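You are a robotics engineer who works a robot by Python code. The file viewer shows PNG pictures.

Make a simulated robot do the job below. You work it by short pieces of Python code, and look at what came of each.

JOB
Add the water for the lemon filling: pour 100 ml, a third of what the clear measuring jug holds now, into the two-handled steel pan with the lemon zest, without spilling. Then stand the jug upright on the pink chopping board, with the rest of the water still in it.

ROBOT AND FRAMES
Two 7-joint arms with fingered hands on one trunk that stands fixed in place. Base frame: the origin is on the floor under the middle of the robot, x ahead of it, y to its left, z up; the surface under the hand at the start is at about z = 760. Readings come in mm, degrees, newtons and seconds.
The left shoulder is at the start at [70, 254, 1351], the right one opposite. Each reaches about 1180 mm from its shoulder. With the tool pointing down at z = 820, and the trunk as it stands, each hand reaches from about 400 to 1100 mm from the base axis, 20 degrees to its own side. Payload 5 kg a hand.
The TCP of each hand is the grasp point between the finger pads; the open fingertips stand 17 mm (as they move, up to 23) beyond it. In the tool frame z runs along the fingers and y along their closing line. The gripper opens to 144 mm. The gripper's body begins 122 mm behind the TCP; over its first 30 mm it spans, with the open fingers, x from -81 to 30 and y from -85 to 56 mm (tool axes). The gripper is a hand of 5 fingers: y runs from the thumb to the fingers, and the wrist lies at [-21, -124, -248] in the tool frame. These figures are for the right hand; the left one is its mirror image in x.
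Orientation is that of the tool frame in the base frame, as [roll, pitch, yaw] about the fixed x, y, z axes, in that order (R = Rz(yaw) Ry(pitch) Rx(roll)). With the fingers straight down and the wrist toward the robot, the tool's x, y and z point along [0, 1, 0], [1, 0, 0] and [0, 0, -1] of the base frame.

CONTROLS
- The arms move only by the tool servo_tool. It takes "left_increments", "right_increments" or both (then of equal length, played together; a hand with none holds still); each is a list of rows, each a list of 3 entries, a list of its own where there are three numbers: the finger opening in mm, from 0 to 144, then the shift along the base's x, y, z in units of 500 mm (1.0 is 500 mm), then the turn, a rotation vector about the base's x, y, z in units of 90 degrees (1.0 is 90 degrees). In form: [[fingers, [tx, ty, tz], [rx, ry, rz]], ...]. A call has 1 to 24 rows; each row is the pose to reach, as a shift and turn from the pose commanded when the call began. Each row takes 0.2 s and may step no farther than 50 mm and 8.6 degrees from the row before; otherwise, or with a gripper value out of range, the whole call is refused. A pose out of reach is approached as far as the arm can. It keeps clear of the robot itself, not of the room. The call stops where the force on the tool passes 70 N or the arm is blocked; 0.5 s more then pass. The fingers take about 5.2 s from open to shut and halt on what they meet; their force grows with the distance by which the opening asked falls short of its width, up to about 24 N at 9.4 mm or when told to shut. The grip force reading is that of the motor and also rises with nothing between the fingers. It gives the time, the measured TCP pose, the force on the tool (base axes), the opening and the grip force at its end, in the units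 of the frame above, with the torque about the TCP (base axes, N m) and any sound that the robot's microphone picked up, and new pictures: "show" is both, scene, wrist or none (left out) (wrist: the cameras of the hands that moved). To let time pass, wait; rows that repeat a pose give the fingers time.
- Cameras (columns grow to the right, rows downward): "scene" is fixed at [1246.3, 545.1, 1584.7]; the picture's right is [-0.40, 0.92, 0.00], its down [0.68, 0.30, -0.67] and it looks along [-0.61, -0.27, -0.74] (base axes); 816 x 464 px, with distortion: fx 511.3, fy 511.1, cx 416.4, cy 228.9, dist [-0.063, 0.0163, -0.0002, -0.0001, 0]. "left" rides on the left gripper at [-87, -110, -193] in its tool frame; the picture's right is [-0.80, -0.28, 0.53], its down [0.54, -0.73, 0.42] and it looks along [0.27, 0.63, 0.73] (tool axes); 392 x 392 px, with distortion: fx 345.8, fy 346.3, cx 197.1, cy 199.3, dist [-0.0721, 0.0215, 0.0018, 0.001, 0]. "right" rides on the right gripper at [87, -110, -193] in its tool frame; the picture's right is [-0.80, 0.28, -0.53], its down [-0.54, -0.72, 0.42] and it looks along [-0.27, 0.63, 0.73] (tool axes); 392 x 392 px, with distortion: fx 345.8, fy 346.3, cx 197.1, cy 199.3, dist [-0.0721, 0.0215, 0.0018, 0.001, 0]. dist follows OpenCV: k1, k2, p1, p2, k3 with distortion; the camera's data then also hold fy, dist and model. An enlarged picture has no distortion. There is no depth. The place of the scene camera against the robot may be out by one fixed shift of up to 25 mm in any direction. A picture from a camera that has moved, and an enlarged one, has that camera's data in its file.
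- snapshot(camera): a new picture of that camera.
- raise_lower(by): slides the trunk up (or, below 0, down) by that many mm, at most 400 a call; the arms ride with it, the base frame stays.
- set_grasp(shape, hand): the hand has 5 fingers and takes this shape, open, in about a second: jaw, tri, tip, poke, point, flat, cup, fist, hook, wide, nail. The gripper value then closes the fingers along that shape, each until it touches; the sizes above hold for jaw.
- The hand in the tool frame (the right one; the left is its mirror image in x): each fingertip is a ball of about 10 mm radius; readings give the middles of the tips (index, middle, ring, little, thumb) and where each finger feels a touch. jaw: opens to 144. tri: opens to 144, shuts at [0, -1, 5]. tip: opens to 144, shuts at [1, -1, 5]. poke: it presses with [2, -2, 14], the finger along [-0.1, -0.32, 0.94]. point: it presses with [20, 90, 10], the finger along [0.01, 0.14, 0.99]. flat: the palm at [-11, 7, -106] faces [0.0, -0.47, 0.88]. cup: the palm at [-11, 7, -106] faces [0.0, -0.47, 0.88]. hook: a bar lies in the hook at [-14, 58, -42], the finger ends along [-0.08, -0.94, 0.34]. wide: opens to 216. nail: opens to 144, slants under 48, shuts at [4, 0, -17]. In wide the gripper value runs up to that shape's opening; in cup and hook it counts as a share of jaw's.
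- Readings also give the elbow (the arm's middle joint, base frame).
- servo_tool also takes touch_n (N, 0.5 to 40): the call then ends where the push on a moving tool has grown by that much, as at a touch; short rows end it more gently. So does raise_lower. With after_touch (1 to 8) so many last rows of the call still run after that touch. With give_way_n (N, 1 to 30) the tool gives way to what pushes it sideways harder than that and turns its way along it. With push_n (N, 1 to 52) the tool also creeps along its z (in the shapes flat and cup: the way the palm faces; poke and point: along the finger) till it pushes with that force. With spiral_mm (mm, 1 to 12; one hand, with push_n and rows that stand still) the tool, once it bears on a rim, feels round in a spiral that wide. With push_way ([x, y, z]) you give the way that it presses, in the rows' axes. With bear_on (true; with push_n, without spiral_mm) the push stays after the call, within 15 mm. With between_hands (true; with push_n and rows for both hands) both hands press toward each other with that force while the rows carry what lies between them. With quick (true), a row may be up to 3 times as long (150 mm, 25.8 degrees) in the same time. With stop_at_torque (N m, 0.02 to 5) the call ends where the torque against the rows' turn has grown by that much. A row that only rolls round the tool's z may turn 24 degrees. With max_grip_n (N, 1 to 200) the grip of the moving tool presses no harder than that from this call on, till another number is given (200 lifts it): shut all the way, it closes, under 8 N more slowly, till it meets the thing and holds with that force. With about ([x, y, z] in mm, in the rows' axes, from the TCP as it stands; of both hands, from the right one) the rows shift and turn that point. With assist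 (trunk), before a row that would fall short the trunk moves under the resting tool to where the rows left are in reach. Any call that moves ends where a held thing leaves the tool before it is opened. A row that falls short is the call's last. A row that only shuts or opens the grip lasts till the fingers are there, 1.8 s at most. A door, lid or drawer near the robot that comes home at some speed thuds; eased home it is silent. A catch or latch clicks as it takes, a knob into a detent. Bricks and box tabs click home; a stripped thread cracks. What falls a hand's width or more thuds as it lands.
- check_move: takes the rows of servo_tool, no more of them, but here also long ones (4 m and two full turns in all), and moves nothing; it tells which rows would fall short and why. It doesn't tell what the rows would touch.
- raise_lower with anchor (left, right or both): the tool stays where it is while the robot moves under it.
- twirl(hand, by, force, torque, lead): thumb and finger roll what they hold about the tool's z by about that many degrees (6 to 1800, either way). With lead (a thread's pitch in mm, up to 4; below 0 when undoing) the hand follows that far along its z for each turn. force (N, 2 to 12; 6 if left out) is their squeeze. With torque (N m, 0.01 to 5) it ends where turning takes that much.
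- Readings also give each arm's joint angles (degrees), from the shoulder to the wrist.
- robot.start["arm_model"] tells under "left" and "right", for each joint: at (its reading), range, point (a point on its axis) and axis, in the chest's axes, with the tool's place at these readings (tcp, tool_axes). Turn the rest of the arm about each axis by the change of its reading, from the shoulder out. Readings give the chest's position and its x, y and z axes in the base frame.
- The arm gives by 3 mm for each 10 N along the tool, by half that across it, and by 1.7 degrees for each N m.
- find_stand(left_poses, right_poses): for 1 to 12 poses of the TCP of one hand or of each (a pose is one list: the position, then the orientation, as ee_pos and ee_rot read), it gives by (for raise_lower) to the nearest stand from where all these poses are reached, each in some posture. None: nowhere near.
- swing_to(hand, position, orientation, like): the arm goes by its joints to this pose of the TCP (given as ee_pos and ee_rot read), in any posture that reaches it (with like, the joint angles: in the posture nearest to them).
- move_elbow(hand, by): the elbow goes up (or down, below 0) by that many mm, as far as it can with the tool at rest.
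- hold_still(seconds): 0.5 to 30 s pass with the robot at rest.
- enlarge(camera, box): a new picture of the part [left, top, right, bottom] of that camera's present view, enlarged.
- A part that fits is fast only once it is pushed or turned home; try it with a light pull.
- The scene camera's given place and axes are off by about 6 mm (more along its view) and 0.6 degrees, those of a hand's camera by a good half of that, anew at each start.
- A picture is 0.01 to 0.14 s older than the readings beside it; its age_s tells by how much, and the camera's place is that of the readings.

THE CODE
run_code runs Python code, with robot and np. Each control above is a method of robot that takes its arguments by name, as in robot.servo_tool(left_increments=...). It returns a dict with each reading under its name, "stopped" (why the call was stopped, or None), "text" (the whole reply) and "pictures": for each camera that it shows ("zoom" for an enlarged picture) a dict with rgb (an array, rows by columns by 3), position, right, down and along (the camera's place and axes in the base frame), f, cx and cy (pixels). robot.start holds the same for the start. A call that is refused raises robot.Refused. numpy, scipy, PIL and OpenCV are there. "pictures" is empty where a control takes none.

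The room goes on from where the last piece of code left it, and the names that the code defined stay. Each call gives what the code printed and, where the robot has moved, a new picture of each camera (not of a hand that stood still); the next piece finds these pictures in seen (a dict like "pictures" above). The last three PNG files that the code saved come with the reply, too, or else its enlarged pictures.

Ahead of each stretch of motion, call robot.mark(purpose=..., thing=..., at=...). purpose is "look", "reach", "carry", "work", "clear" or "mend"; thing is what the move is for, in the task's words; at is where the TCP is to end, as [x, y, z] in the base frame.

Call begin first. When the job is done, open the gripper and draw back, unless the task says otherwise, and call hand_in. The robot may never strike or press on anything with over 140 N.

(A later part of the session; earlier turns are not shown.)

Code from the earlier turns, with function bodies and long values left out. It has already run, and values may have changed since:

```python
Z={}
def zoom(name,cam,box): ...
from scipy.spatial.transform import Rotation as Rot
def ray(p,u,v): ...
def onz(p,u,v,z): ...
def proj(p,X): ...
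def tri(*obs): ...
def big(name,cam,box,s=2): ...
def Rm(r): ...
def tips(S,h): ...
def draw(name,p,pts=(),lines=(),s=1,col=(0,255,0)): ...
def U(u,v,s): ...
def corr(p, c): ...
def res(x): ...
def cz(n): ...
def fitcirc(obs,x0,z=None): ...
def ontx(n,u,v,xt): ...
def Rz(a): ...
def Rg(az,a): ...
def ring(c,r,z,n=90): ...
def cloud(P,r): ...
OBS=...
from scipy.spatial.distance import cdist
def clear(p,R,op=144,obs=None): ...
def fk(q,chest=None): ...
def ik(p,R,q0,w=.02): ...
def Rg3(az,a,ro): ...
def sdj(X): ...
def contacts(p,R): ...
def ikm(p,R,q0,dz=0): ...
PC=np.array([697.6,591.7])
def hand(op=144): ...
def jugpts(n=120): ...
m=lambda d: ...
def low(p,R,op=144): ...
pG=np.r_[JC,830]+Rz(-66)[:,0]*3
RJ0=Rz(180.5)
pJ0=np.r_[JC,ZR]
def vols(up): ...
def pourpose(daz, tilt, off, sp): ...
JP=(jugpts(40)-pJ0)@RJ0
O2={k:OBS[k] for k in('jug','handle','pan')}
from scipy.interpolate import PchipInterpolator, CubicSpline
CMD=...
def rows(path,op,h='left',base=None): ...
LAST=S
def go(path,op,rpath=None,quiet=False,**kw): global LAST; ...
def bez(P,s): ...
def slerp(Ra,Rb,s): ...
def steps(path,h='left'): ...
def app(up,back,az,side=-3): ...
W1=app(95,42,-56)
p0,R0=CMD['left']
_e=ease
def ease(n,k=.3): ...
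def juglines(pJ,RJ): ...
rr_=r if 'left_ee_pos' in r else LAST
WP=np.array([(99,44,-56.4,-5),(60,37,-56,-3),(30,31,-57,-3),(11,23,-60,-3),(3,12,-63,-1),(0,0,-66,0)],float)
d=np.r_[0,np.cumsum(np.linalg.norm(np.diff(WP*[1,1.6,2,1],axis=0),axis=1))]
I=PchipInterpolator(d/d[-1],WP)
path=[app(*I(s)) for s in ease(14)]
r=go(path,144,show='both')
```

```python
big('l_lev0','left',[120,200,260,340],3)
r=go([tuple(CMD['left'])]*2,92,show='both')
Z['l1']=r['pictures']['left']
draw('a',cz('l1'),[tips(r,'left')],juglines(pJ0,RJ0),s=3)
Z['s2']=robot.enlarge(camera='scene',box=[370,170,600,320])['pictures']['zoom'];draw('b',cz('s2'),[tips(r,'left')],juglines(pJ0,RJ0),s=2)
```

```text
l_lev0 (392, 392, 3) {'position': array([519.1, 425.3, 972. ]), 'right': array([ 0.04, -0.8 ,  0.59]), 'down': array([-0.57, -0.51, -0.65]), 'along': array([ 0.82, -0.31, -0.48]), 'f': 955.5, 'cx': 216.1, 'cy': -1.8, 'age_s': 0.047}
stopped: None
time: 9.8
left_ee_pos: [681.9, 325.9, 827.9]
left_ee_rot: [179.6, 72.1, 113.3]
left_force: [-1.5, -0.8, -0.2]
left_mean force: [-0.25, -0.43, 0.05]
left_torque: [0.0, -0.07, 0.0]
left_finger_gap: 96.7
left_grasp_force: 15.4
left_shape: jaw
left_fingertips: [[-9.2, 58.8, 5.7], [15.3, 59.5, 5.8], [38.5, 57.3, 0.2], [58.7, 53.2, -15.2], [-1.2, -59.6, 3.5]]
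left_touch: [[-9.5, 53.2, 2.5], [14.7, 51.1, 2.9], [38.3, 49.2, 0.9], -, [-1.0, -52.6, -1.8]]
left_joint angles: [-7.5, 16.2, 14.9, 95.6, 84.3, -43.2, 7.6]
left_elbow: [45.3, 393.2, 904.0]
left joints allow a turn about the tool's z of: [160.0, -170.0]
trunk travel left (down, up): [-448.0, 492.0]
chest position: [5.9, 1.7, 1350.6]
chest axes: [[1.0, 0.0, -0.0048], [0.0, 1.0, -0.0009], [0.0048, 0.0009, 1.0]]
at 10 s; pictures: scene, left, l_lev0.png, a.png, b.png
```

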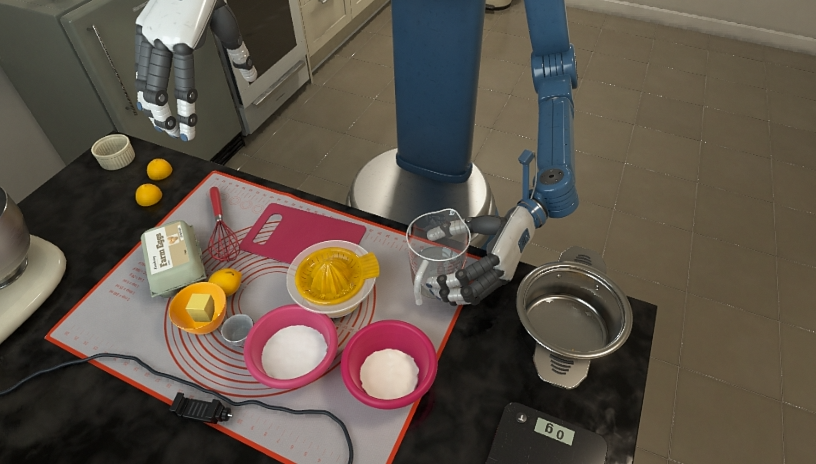

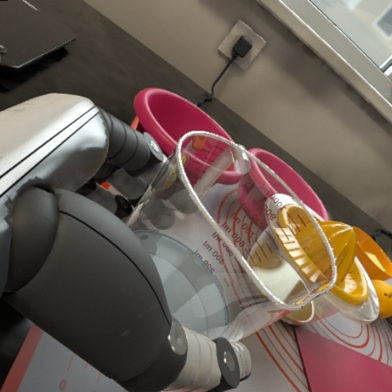

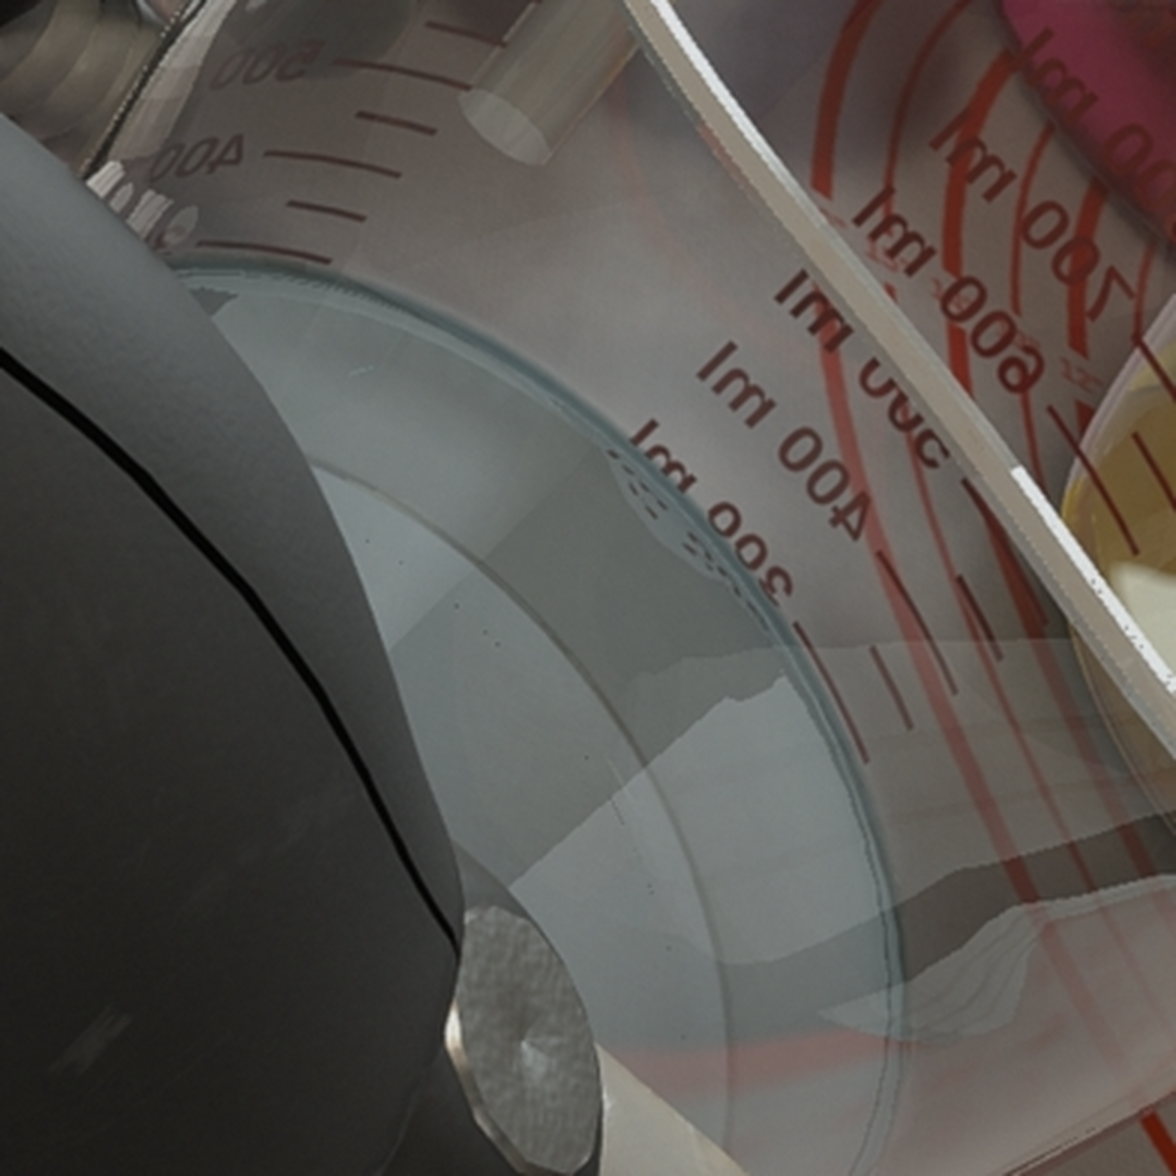

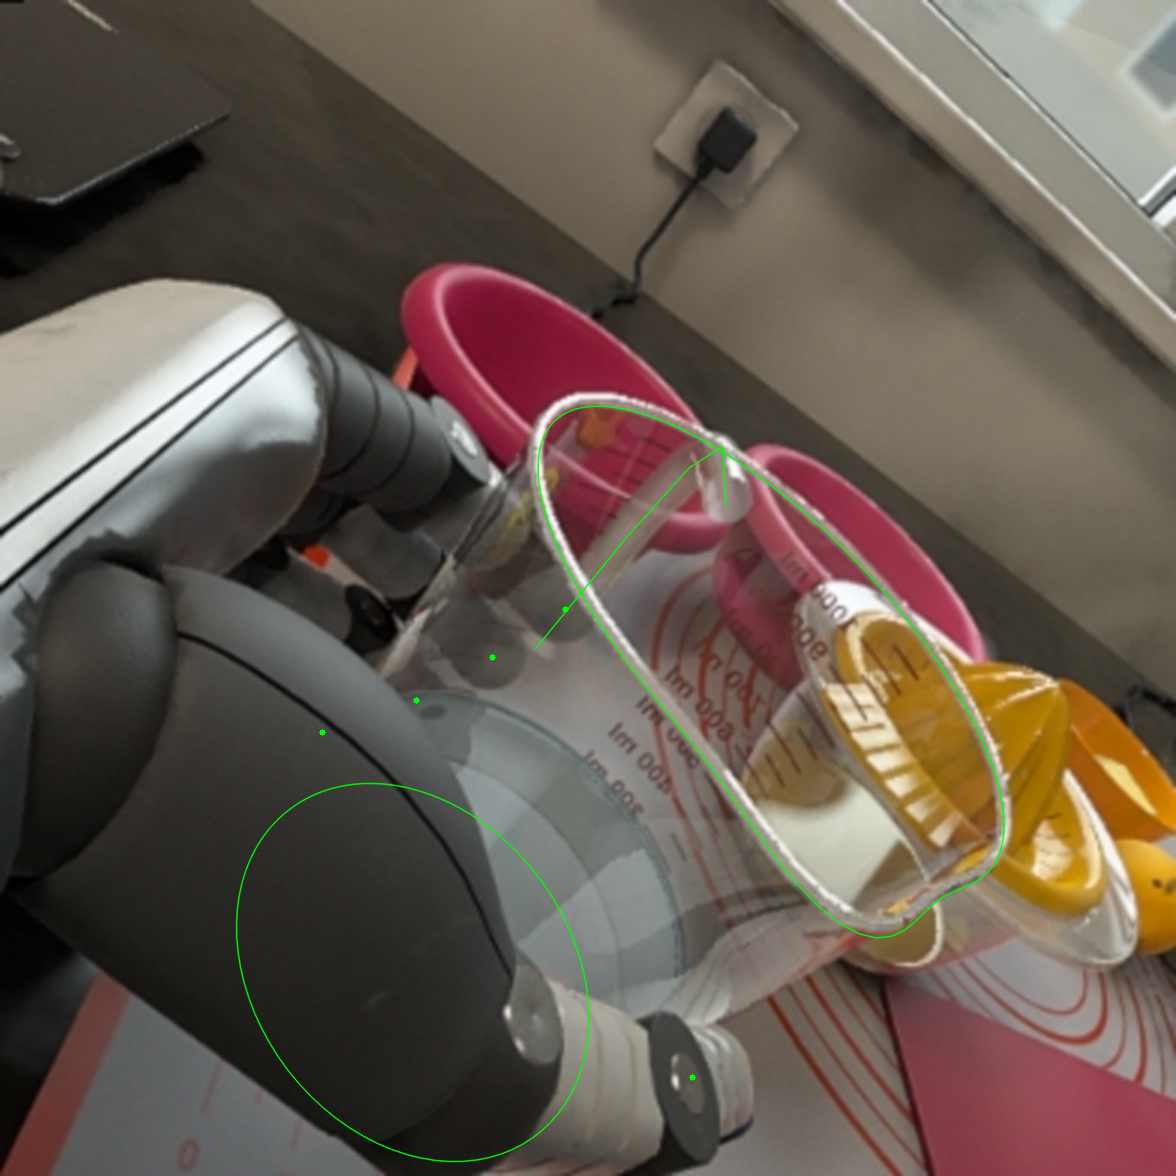

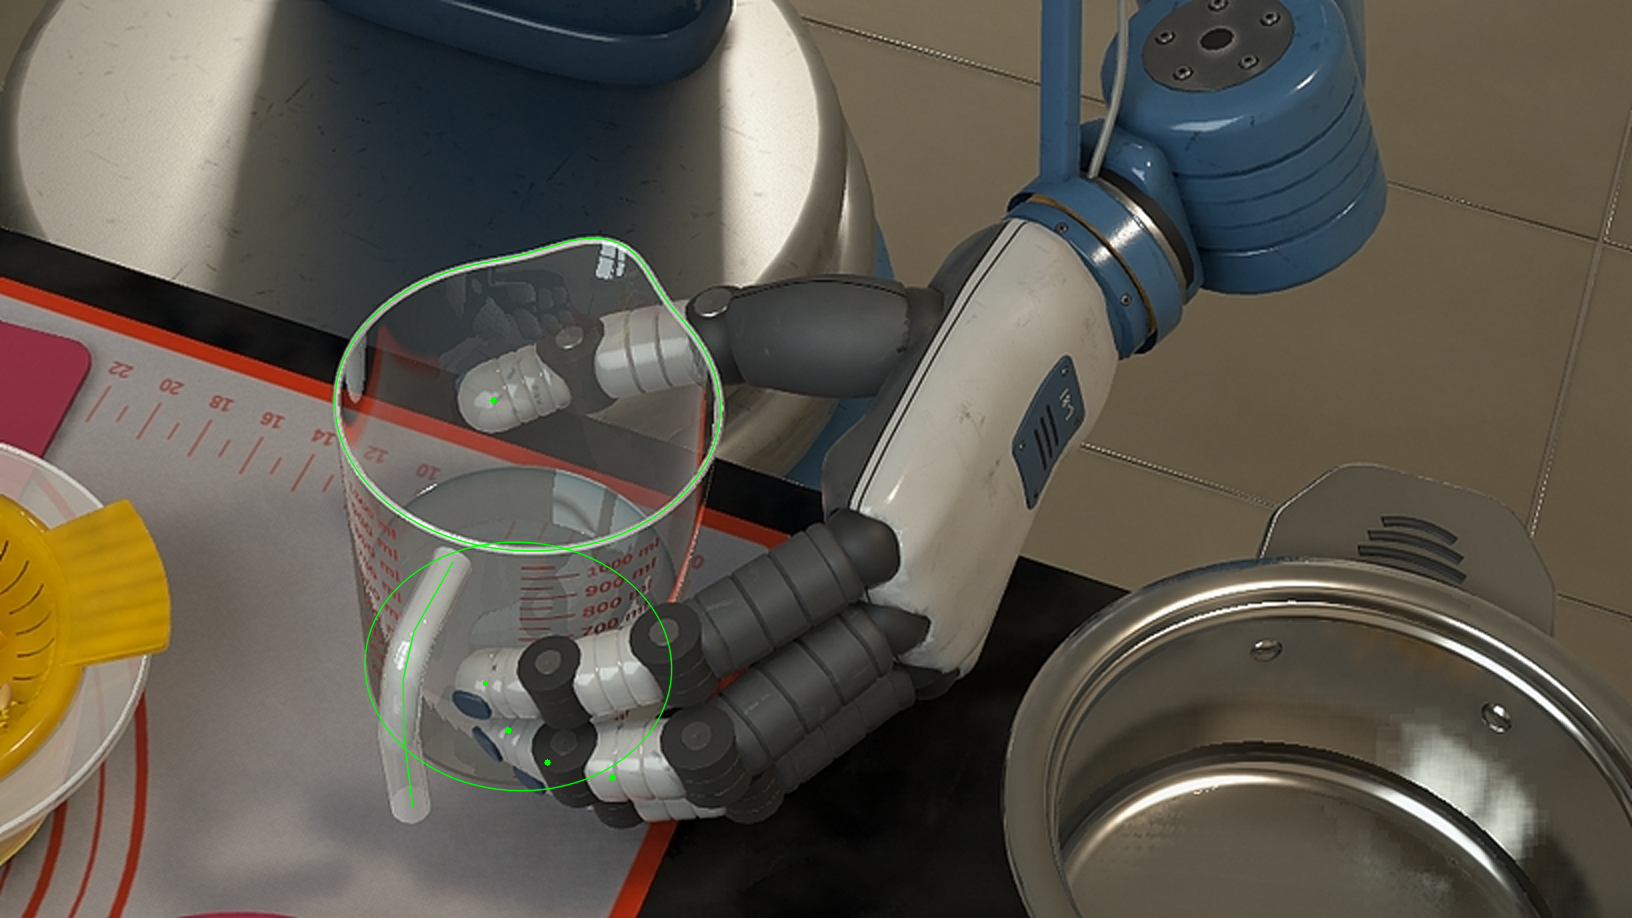

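```python
def meas(r=None): r=r or LAST; return np.array(r['left_ee_pos']),Rm(r['left_ee_rot'])
pm,Rmm=meas();RTJ=Rmm.T@RJ0;pTJ=Rmm.T@(pJ0-pm);GRASP=(pm,Rmm);RTJ0,pTJ0=RTJ.copy(),pTJ.copy()
Z['l_ref']=robot.enlarge(camera='left',box=[120,110,360,350])['pictures']['zoom'];REF=meas()
robot.mark(purpose='carry',thing='clear measuring jug',at=[783,650,955])
p0,R0=CMD['left']
path=[(p0,R0)]+[(p0+bez([[0,0,0],[0,0,50],[8,10,100]],s),R0) for s in ease(9,.45)]
r=go(path,84,show='both')
def jugpose(r=None):
    p,R=meas(r);return p+R@pTJ,R@RTJ
Z['l1']=robot.enlarge(camera='left',box=[120,110,360,350])['pictures']['zoom']
draw('a0',cz('l_ref'),[],juglines(pJ0,RJ0),s=3)
draw('a',cz('l1'),[tips(r,'left')],juglines(*jugpose()),s=3)
Z['s2']=robot.enlarge(camera='scene',box=[370,140,600,290])['pictures']['zoom'];draw('b',cz('s2'),[tips(r,'left')],juglines(*jugpose()),s=2)
```

```text
stopped: None
time: 12.2
left_ee_pos: [689.7, 337.9, 927.4]
left_ee_rot: [-179.8, 72.1, 114.0]
left_force: [0.8, -0.5, -3.3]
left_torque: [0.02, 0.01, 0.03]
left_finger_gap: 97.5
left_grasp_force: 24.1
left_shape: jaw
left_fingertips: [[-8.1, 59.5, 6.4], [16.7, 60.4, 5.1], [38.8, 57.4, -0.1], [58.7, 53.2, -15.2], [0.8, -60.3, 3.5]]
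left_touch: [[-7.8, 52.9, 1.1], [15.6, 51.6, 3.4], [38.6, 50.2, 0.1], -, [0.1, -53.2, -2.3]]
left_joint angles: [-6.6, 20.6, 16.1, 105.8, 76.3, -46.0, 24.7]
left_elbow: [51.8, 427.9, 914.3]
left joints allow a turn about the tool's z of: [180.0, -150.0]
trunk travel left (down, up): [-448.0, 492.0]
chest position: [6.9, 3.0, 1350.2]
chest axes: [[1.0, 0.0, -0.0051], [0.0, 1.0, -0.0012], [0.0051, 0.0012, 1.0]]
at 12 s; pictures: scene, left, a0.png, a.png, b.png
```

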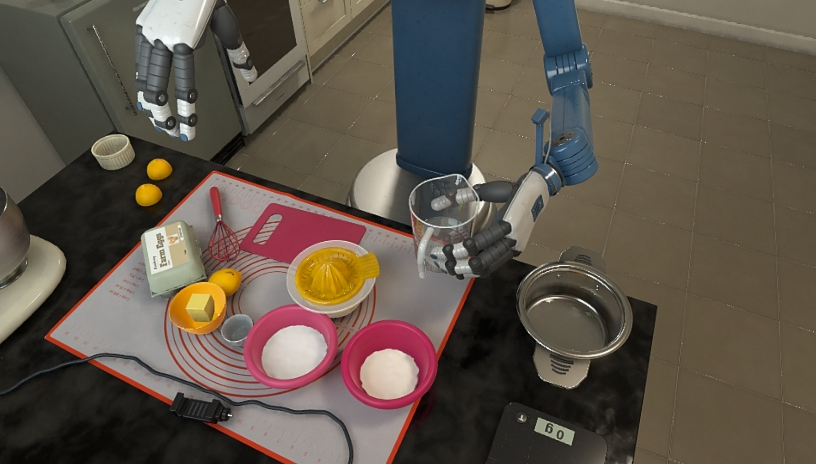

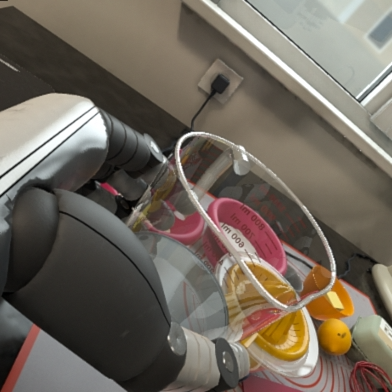

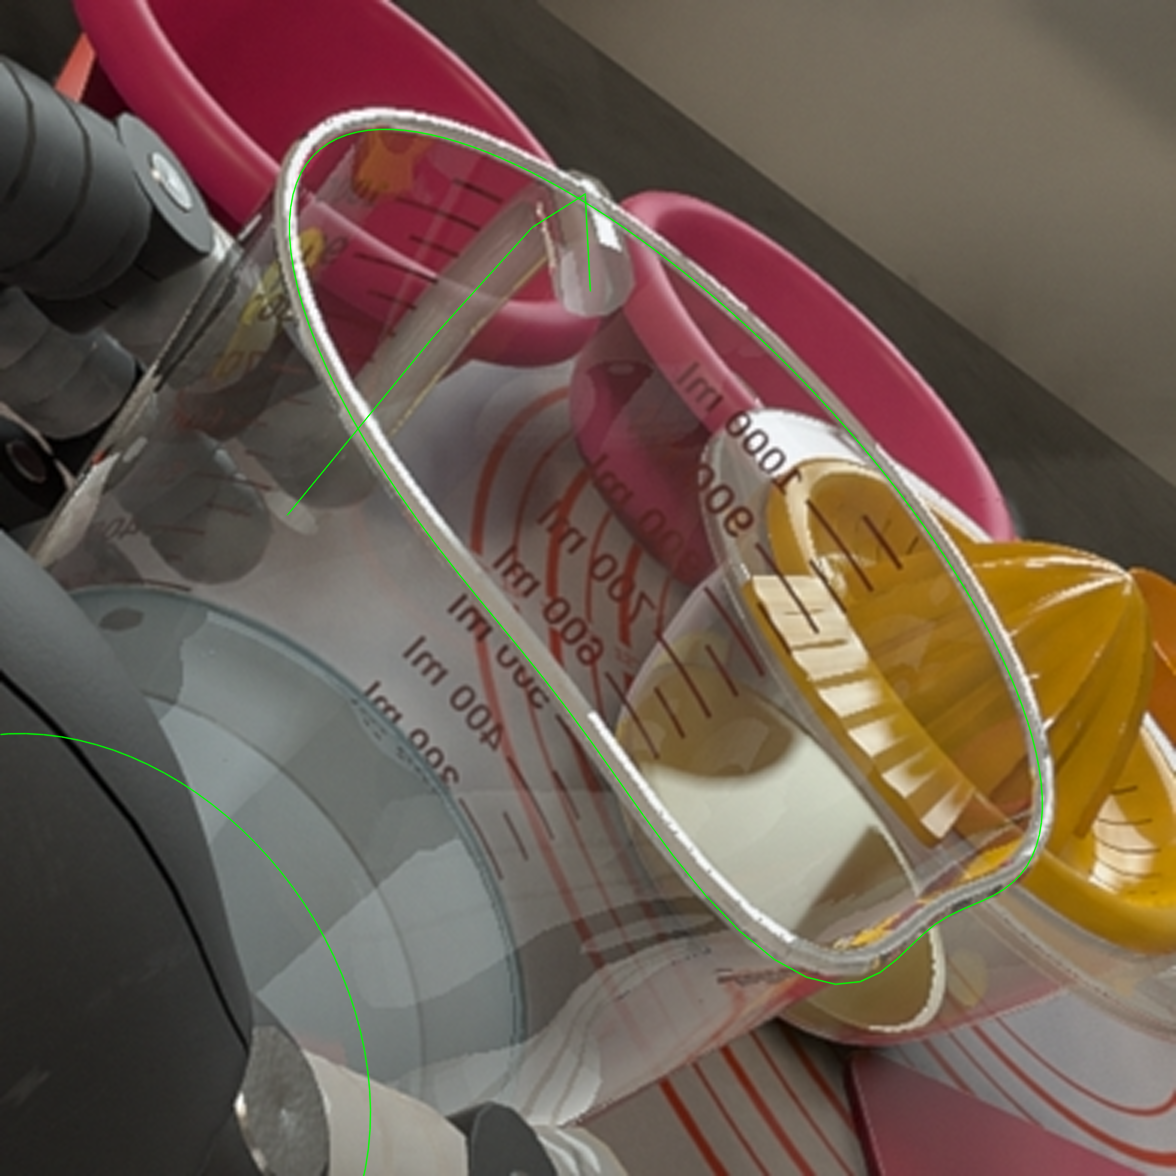

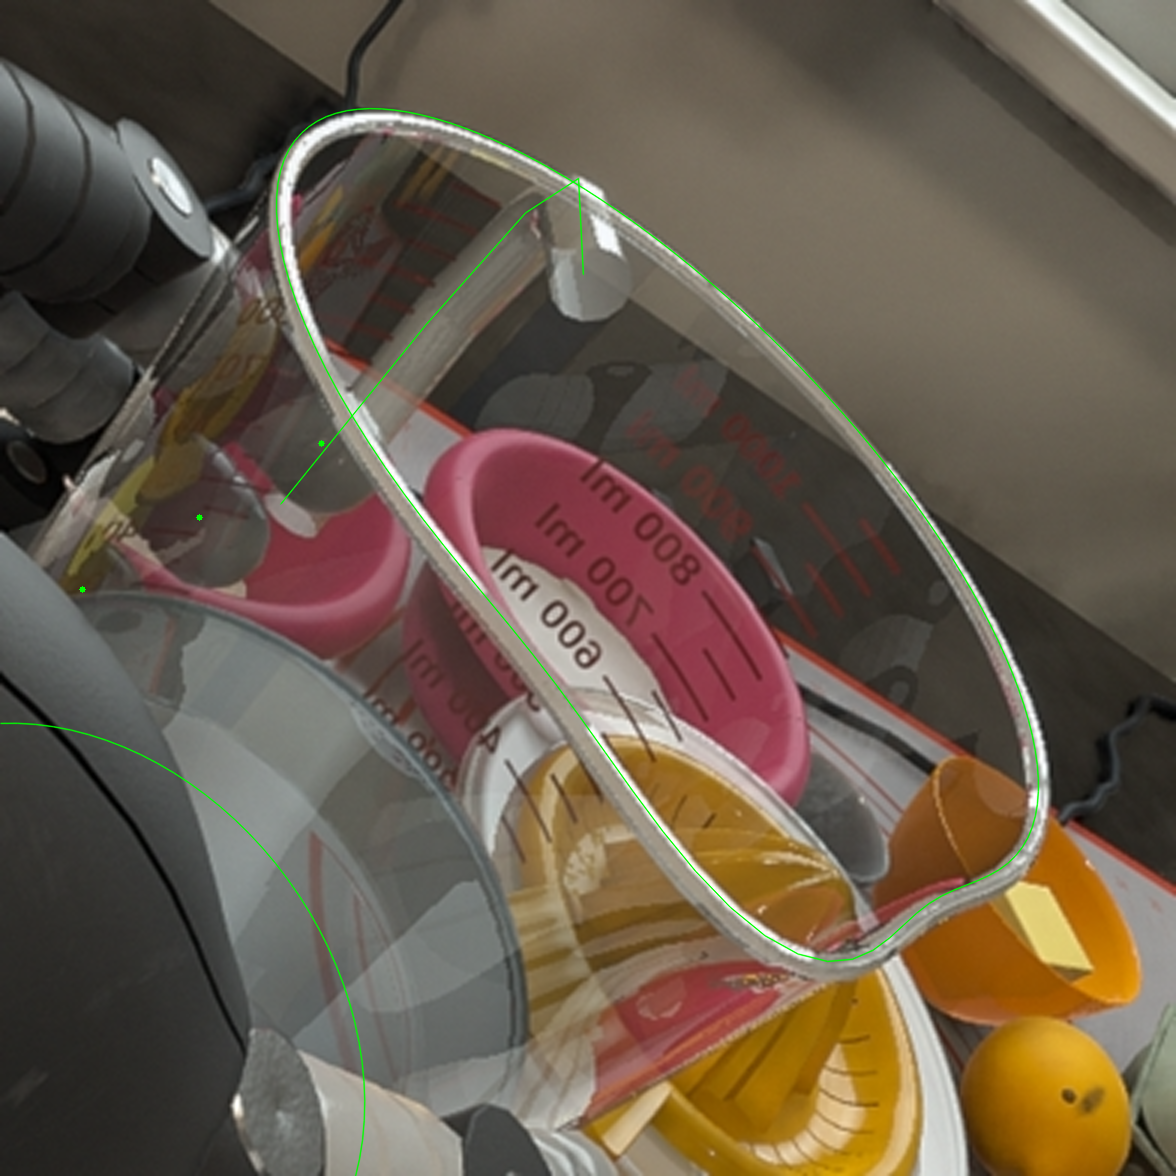

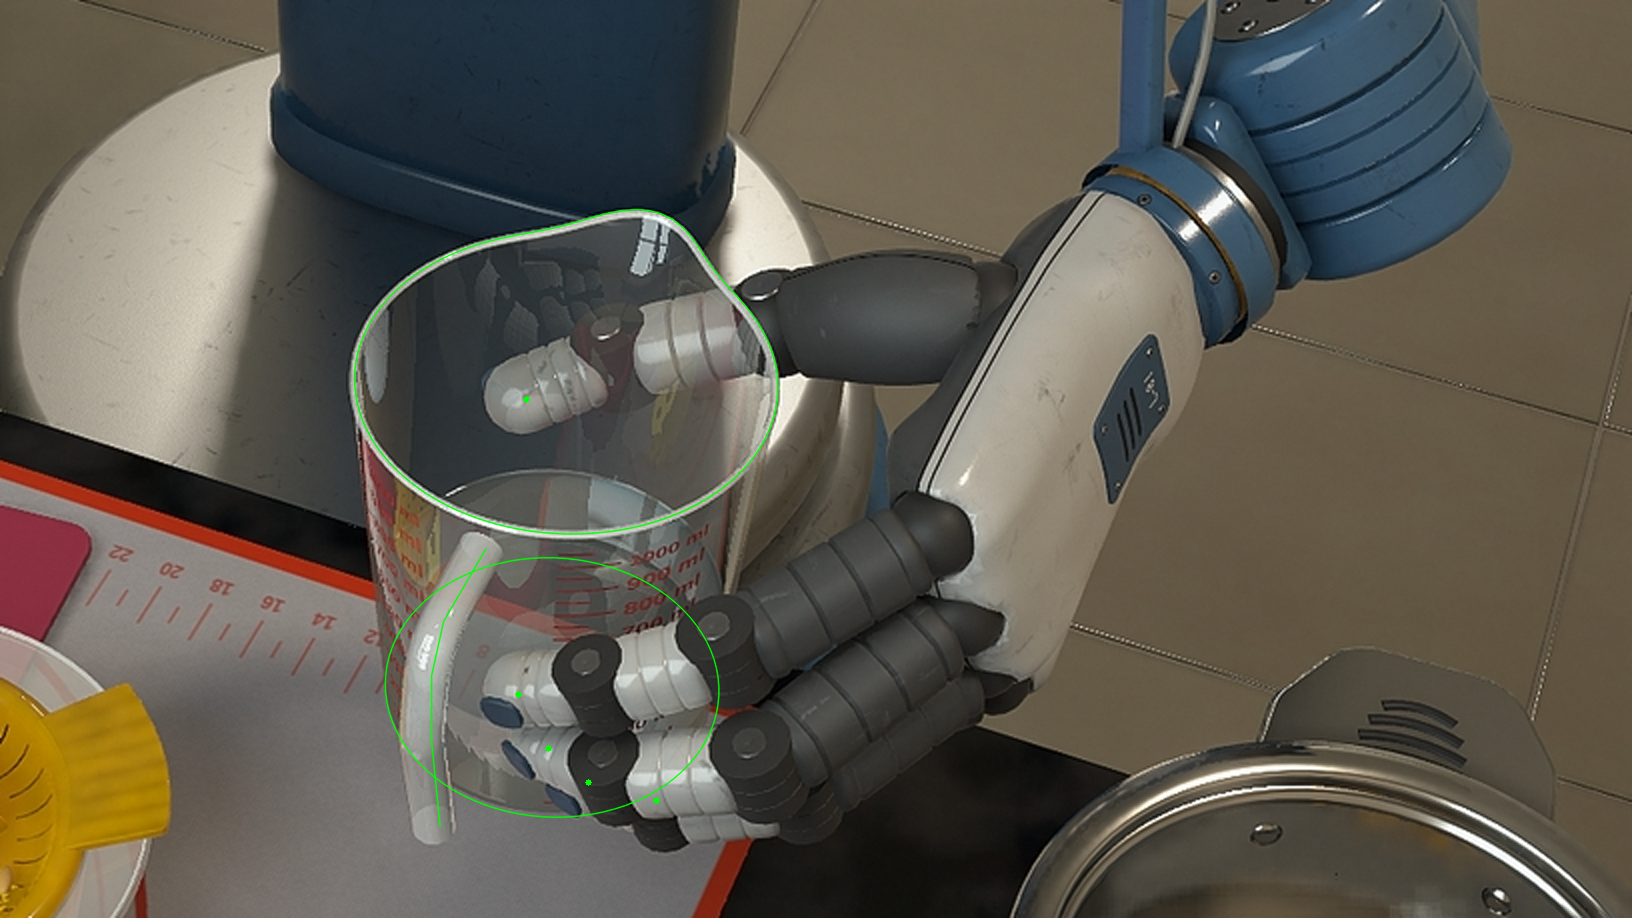

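```python
_hand=hand
def hand(op=144):
    o=_hand(op);o['w'][0,3]=62;o['c'][:,3]=[22,14];return o
OP=84
DAZ,OFF=-140,9
def spout(t): return np.r_[PC-Rz(DAZ)[:2,0]*np.interp(t,[45,56,70],[28,20,18])+Rz(DAZ)[:2,1]*10,np.interp(t,[45,56,70],[922,903,898])]
def PP(t): return pourpose(DAZ,t,OFF,spout(t))[:2]
def report(p,R,q=None):
    c=clear(p,R,120,{'pan':OBS['pan']})['pan'];pJ,RJ=p+R@pTJ,R@RTJ
    print(p.round(),'tilt',round(np.degrees(np.arccos(min(1,RJ[2,2])))),c,'jug',round(cdist(pJ+JP@RJ.T,OBS['pan'][:,:3]).min()-2),'wrist',(p+R@[21,-124,-248]).round())
for t in(48,56,62,68,71): report(*PP(t))
p0,R0=CMD['left'];p1,R1=PP(48)
def sm(x): x=np.clip(x,0,1);return x*x*(3-2*x)
Rup=pourpose(DAZ,0,OFF,spout(48))[1]
path=[]
for i,s in enumerate(ease(22,.4)):
    tl=48*sm(((i+1)/22-.35)/.65)
    R=Rot.from_rotvec(Rz(DAZ)[:,1]*np.radians(tl)).as_matrix()@slerp(R0,Rup,s)
    path.append((bez([p0,p0+[10,30,45],[765,590,985],p1],s),R))
print(steps(path))
for x in path[::2]:report(*x)
print(robot.check_move(left_increments=rows(path+[PP(60),PP(71)],OP))['text'])
```

```text
[809. 653. 925.] tilt 48 {'i': 102, 'm': 96, 'r': 86, 'l': 78, 't': 14, 'p': 13, 'w': -1, 'c': 38} jug 13 wrist [554. 705. 829.]
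[803. 647. 925.] tilt 56 {'i': 96, 'm': 92, 'r': 83, 'l': 77, 't': 9, 'p': 5, 'w': -6, 'c': 20} jug 15 wrist [559. 710. 807.]
[800. 645. 933.] tilt 62 {'i': 100, 'm': 97, 'r': 89, 'l': 82, 't': 13, 'p': 6, 'w': -5, 'c': 9} jug 25 wrist [566. 716. 800.]
[797. 642. 940.] tilt 68 {'i': 103, 'm': 101, 'r': 94, 'l': 87, 't': 12, 'p': 5, 'w': -4, 'c': -3} jug 33 wrist [574. 722. 794.]
[795. 640. 944.] tilt 71 {'i': 105, 'm': 104, 'r': 96, 'l': 90, 't': 12, 'p': 5, 'w': -3, 'c': -9} jug 37 wrist [578. 726. 792.]
(np.float64(27.590131640699877), np.float64(5.362351230149726))
[689. 337. 931.] tilt 0 {'i': 120, 'm': 92, 'r': 69, 'l': 48, 't': 137, 'p': 47, 'w': 109, 'c': 209} jug 102 wrist [476. 508. 987.]
[690. 343. 937.] tilt 0 {'i': 123, 'm': 95, 'r': 71, 'l': 50, 't': 140, 'p': 50, 'w': 113, 'c': 214} jug 98 wrist [474. 508. 993.]
[695. 358. 946.] tilt 0 {'i': 126, 'm': 96, 'r': 73, 'l': 53, 't': 143, 'p': 56, 'w': 117, 'c': 220} jug 85 wrist [ 472.  514. 1003.]
[705. 389. 956.] tilt 0 {'i': 125, 'm': 96, 'r': 73, 'l': 53, 't': 141, 'p': 65, 'w': 119, 'c': 222} jug 64 wrist [ 473.  531. 1013.]
[719. 432. 964.] tilt 1 {'i': 122, 'm': 96, 'r': 72, 'l': 54, 't': 131, 'p': 78, 'w': 117, 'c': 221} jug 49 wrist [ 477.  558. 1018.]
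[736. 482. 967.] tilt 6 {'i': 123, 'm': 99, 'r': 77, 'l': 66, 't': 111, 'p': 81, 'w': 110, 'c': 209} jug 47 wrist [ 483.  589. 1009.]
[755. 534. 965.] tilt 15 {'i': 130, 'm': 106, 'r': 86, 'l': 72, 't': 85, 'p': 69, 'w': 93, 'c': 185} jug 38 wrist [491. 621. 984.]
[774. 583. 957.] tilt 25 {'i': 134, 'm': 115, 'r': 97, 'l': 70, 't': 71, 'p': 47, 'w': 58, 'c': 148} jug 30 wrist [505. 652. 944.]
[791. 620. 945.] tilt 34 {'i': 128, 'm': 111, 'r': 91, 'l': 70, 't': 54, 'p': 26, 'w': 27, 'c': 105} jug 12 wrist [523. 678. 898.]
[802. 642. 933.] tilt 43 {'i': 113, 'm': 103, 'r': 88, 'l': 74, 't': 30, 'p': 18, 'w': 9, 'c': 65} jug 10 wrist [541. 695. 857.]
[809. 651. 926.] tilt 47 {'i': 103, 'm': 97, 'r': 87, 'l': 78, 't': 16, 'p': 14, 'w': -1, 'c': 42} jug 12 wrist [552. 704. 832.]
every row is in reach
left fingertips at the last pose, as now bent (base frame): [[803.0, 654.0, 1000.0], [814.0, 674.0, 992.0], [820.0, 693.0, 979.0], [816.0, 715.0, 966.0], [795.0, 615.0, 887.0]]
at 12 s; pictures: scene
```

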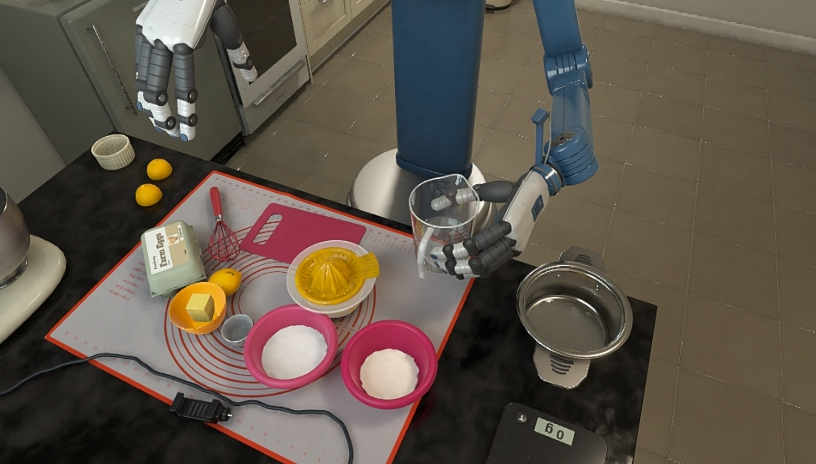

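```python
DAZ,OFF=-140,12
def spout(t): return np.r_[PC-Rz(DAZ)[:2,0]*np.interp(t,[45,56,70],[24,18,16])-Rz(DAZ)[:2,1]*12,np.interp(t,[45,56,70],[930,911,907])]
for t in(48,56,62,68,71): report(*PP(t))
p0,R0=CMD['left'];p1,R1=PP(50)
Rup=pourpose(DAZ,0,OFF,spout(50))[1]
path=[]
for i,s in enumerate(ease(22,.4)):
    tl=50*sm(((i+1)/22-.35)/.65)
    R=Rot.from_rotvec(Rz(DAZ)[:,1]*np.radians(tl)).as_matrix()@slerp(R0,Rup,s)
    path.append((bez([p0,p0+[10,30,45],[768,620,985],p1],s),R))
print(steps(path))
for x in path[9::2]:report(*x)
print(robot.check_move(left_increments=rows(path+[PP(60),PP(71)],OP))['text'])
```

```text
[794. 664. 932.] tilt 48 {'i': 116, 'm': 112, 'r': 103, 'l': 95, 't': 25, 'p': 38, 'w': 26, 'c': 63} jug 22 wrist [539. 728. 844.]
[790. 660. 932.] tilt 56 {'i': 111, 'm': 108, 'r': 101, 'l': 94, 't': 19, 'p': 32, 'w': 21, 'c': 36} jug 23 wrist [544. 733. 823.]
[787. 658. 940.] tilt 62 {'i': 115, 'm': 113, 'r': 106, 'l': 100, 't': 22, 'p': 32, 'w': 22, 'c': 25} jug 31 wrist [551. 739. 817.]
[783. 655. 948.] tilt 68 {'i': 118, 'm': 118, 'r': 112, 'l': 106, 't': 25, 'p': 31, 'w': 23, 'c': 14} jug 40 wrist [558. 744. 813.]
[781. 653. 952.] tilt 71 {'i': 120, 'm': 120, 'r': 115, 'l': 109, 't': 25, 'p': 31, 'w': 24, 'c': 9} jug 44 wrist [561. 747. 811.]
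(np.float64(29.062410584217258), np.float64(5.498006371571368))
[727. 467. 967.] tilt 3 {'i': 121, 'm': 96, 'r': 74, 'l': 61, 't': 119, 'p': 83, 'w': 114, 'c': 216} jug 49 wrist [ 482.  589. 1016.]
[744. 523. 968.] tilt 11 {'i': 127, 'm': 104, 'r': 84, 'l': 72, 't': 94, 'p': 79, 'w': 105, 'c': 200} jug 43 wrist [ 488.  626. 1000.]
[760. 576. 964.] tilt 21 {'i': 136, 'm': 114, 'r': 96, 'l': 78, 't': 83, 'p': 65, 'w': 86, 'c': 172} jug 40 wrist [496. 663. 969.]
[775. 620. 955.] tilt 31 {'i': 140, 'm': 125, 'r': 105, 'l': 83, 't': 76, 'p': 51, 'w': 62, 'c': 135} jug 27 wrist [509. 693. 927.]
[786. 647. 945.] tilt 40 {'i': 130, 'm': 120, 'r': 105, 'l': 91, 't': 51, 'p': 45, 'w': 41, 'c': 97} jug 13 wrist [523. 715. 884.]
[792. 660. 936.] tilt 47 {'i': 120, 'm': 114, 'r': 104, 'l': 94, 't': 31, 'p': 40, 'w': 28, 'c': 68} jug 21 wrist [535. 726. 851.]
[793. 663. 932.] tilt 50 {'i': 115, 'm': 111, 'r': 102, 'l': 95, 't': 23, 'p': 37, 'w': 25, 'c': 57} jug 22 wrist [540. 729. 839.]
every row is in reach
left fingertips at the last pose, as now bent (base frame): [[791.0, 664.0, 1008.0], [803.0, 684.0, 1000.0], [808.0, 704.0, 989.0], [805.0, 726.0, 977.0], [779.0, 630.0, 895.0]]
at 12 s; pictures: scene
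```

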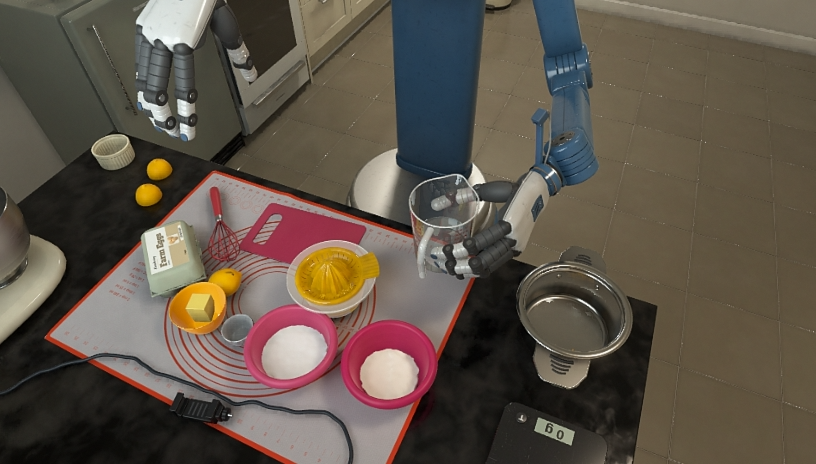

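```python
path=[(bez([p0,p0+[10,30,45],[770,625,1000],p1],s),R) for s,(_,R) in zip(ease(22,.4),path)]
robot.mark(purpose='carry',thing='clear measuring jug',at=p1.tolist())
r=go(path,OP)
def tiltnow(r=None):
    pJ,RJ=jugpose(r);return np.degrees(np.arccos(RJ[2,2]))
LOG=[]
def weigh(sec,tag=''):
    global LAST
    r=robot.hold_still(seconds=sec);LAST=r
    LOG.append((tag,r['time'],sec,r.get('left_mean force'),r['left_torque'],tiltnow()))
    print(tag,r['time'],'F',r.get('left_mean force'),r['left_force'],'R',r.get('right_mean force'),'T',r['left_torque'],'tilt %.1f'%tiltnow(),r['left_ee_pos'],{k:v for k,v in r.items() if 'sound' in k or 'heard' in k})
    return r
for i in range(3):weigh(1,'50')
def look(box=(490,200,740,400)):
    Z['l1']=robot.enlarge(camera='left',box=[120,110,360,350])['pictures']['zoom']
    draw('a',cz('l1'),[],juglines(*jugpose()),s=3)
    Z['s2']=robot.enlarge(camera='scene',box=list(box))['pictures']['zoom'];draw('b',cz('s2'),[],juglines(*jugpose())+[ring(PC,99.6,847.4)],s=2)
look()
```

```text
stopped: None
time: 17.8
left_ee_pos: [795.8, 663.0, 928.7]
left_ee_rot: [95.0, 40.9, 64.2]
left_force: [-0.5, 0.2, -4.2]
left_torque: [-0.01, 0.06, -0.01]
left_finger_gap: 97.4
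left_grasp_force: 24.0
left_shape: jaw
left_fingertips: [[-8.1, 59.5, 6.4], [15.6, 59.1, 5.5], [38.8, 57.4, -0.1], [59.1, 51.5, -15.6], [0.8, -60.3, 3.5]]
left_touch: [[-7.9, 51.5, 0.4], [16.1, 52.3, 3.2], [39.1, 50.0, 0.8], -, [-0.4, -53.0, -2.0]]
left_joint angles: [22.3, 16.5, 48.7, 53.4, 117.5, -61.7, -71.0]
left_elbow: [257.5, 413.4, 950.3]
left joints allow a turn about the tool's z of: [30.0, -40.0]
trunk travel left (down, up): [-448.0, 492.0]
chest position: [8.6, 2.7, 1349.4]
chest axes: [[1.0, 0.0, -0.0059], [0.0, 1.0, -0.0019], [0.0059, 0.0019, 1.0]]
50 18.8 F [0.08, -0.12, -3.77] [-0.3, -1.4, -3.5] R [0.03, 0.06, 0.14] T [-0.06, 0.05, -0.02] tilt 49.7 [795.8, 662.9, 928.2] {}
50 19.8 F [0.36, -0.07, -3.56] [0.7, -0.4, -3.7] R [-0.37, 0.02, 0.22] T [-0.03, 0.07, 0.01] tilt 49.7 [795.8, 662.9, 928.3] {}
50 20.8 F [-0.04, 0.19, -4.08] [-0.7, 0.6, -3.8] R [0.01, 0.32, 0.02] T [-0.03, 0.04, 0.02] tilt 49.7 [795.8, 662.9, 928.2] {}
at 21 s; pictures: scene, left, a.png, b.png
```

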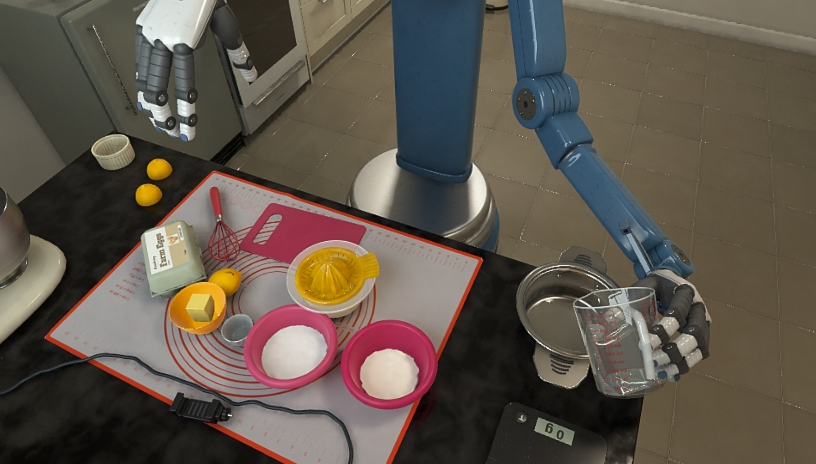

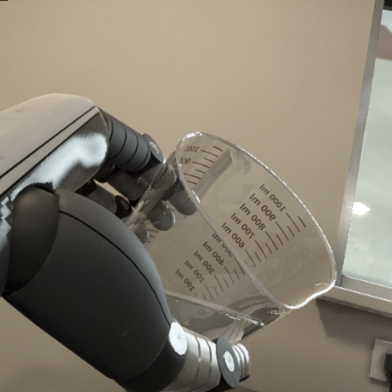

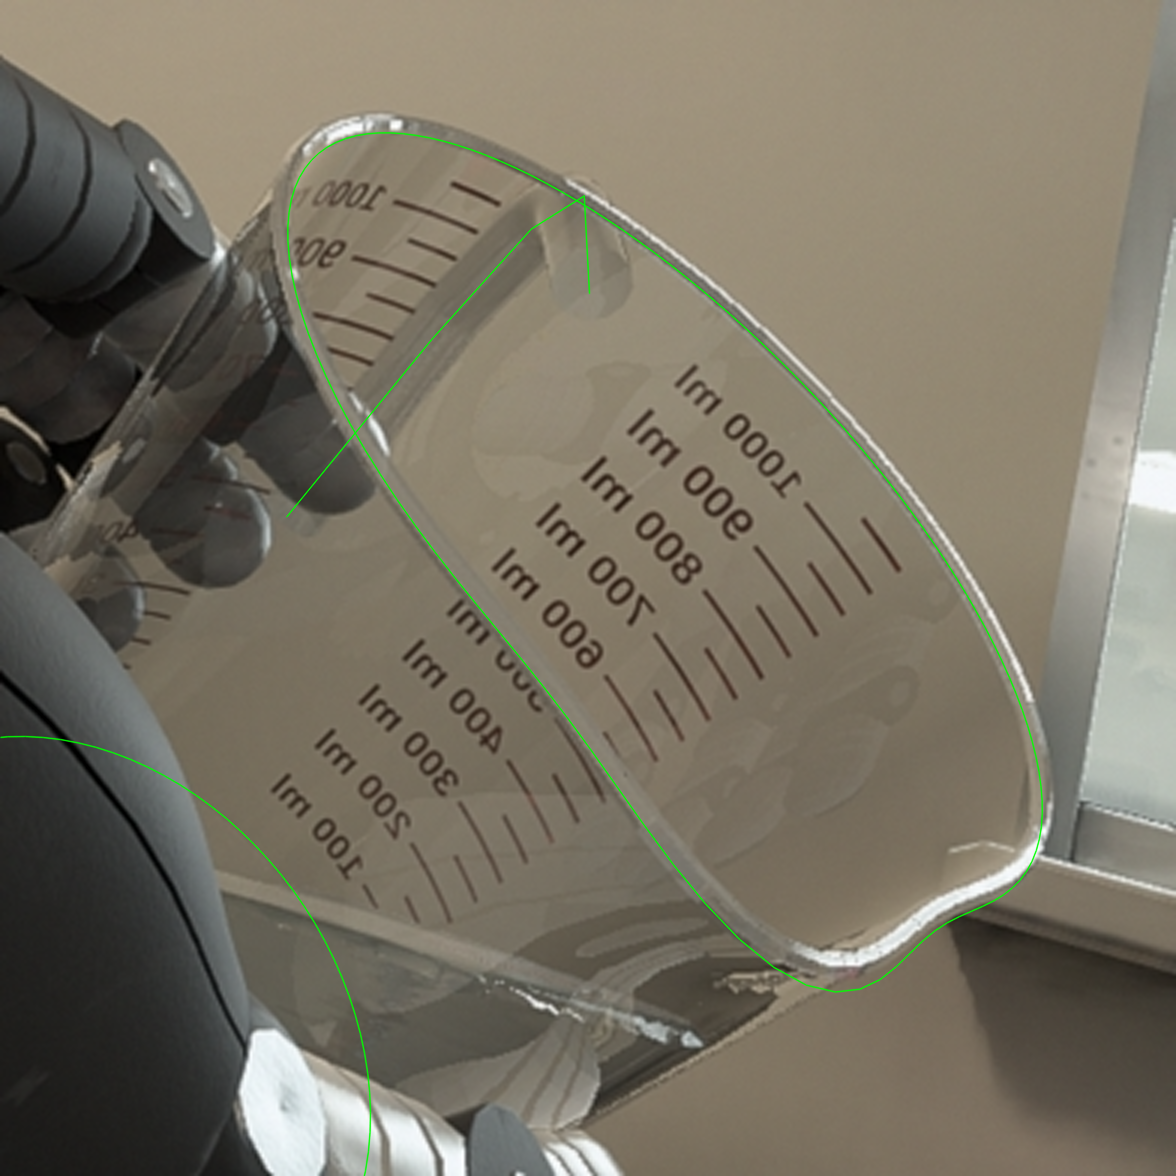

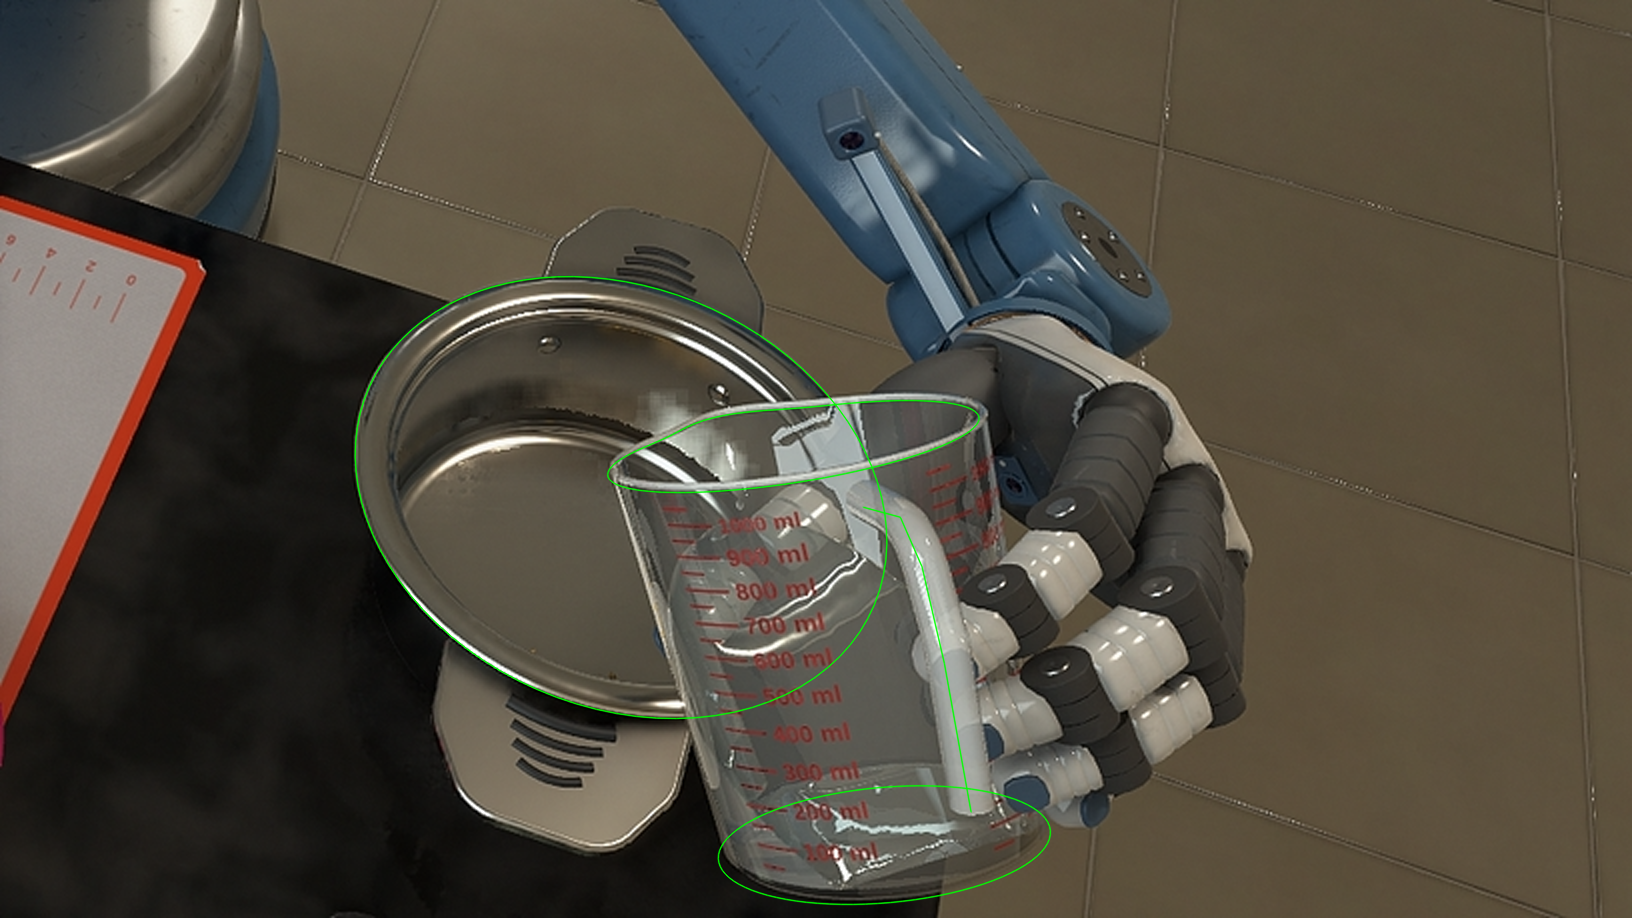

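```python
pm,Rmm=meas()
o,d=ray(cz('s2'),*U(1015,484,2))
for z in(780,800,820,840,860,880):
    X=o+d*(z-o[2])/d[2];print(X.round(),((X-pm)@Rmm).round())
print(proj(cz('s2'),pm+Rmm@[-87,-110,-193])*2)
big('s_w','scene',[610,210,720,330],2)
big('l_w50','left',[150,250,310,370],3)
```

```text
[583. 749. 780.] [  86. -141. -217.]
[600. 744. 800.] [  75. -123. -202.]
[616. 739. 820.] [  63. -105. -186.]
[632. 734. 840.] [  52.  -86. -171.]
[649. 729. 860.] [  41.  -68. -156.]
[665. 724. 880.] [  30.  -50. -140.]
[[845.27 149.96]]
s_w (459, 816, 3) {'position': array([1246.3,  545.1, 1584.7]), 'right': array([-0.4 ,  0.92,  0.  ]), 'down': array([ 0.68,  0.3 , -0.67]), 'along': array([-0.61, -0.27, -0.74]), 'f': 1909.6, 'cx': -537.4, 'cy': 71.9, 'age_s': 0.025}
l_w50 (392, 392, 3) {'position': array([558.8, 636. , 918.1]), 'right': array([ 0.1 , -0.96,  0.28]), 'down': array([ 0.28, -0.24, -0.93]), 'along': array([0.95, 0.17, 0.25]), 'f': 830.5, 'cx': 115.2, 'cy': -73.8, 'age_s': 0.044}
at 21 s; pictures: s_w.png, l_w50.png
```

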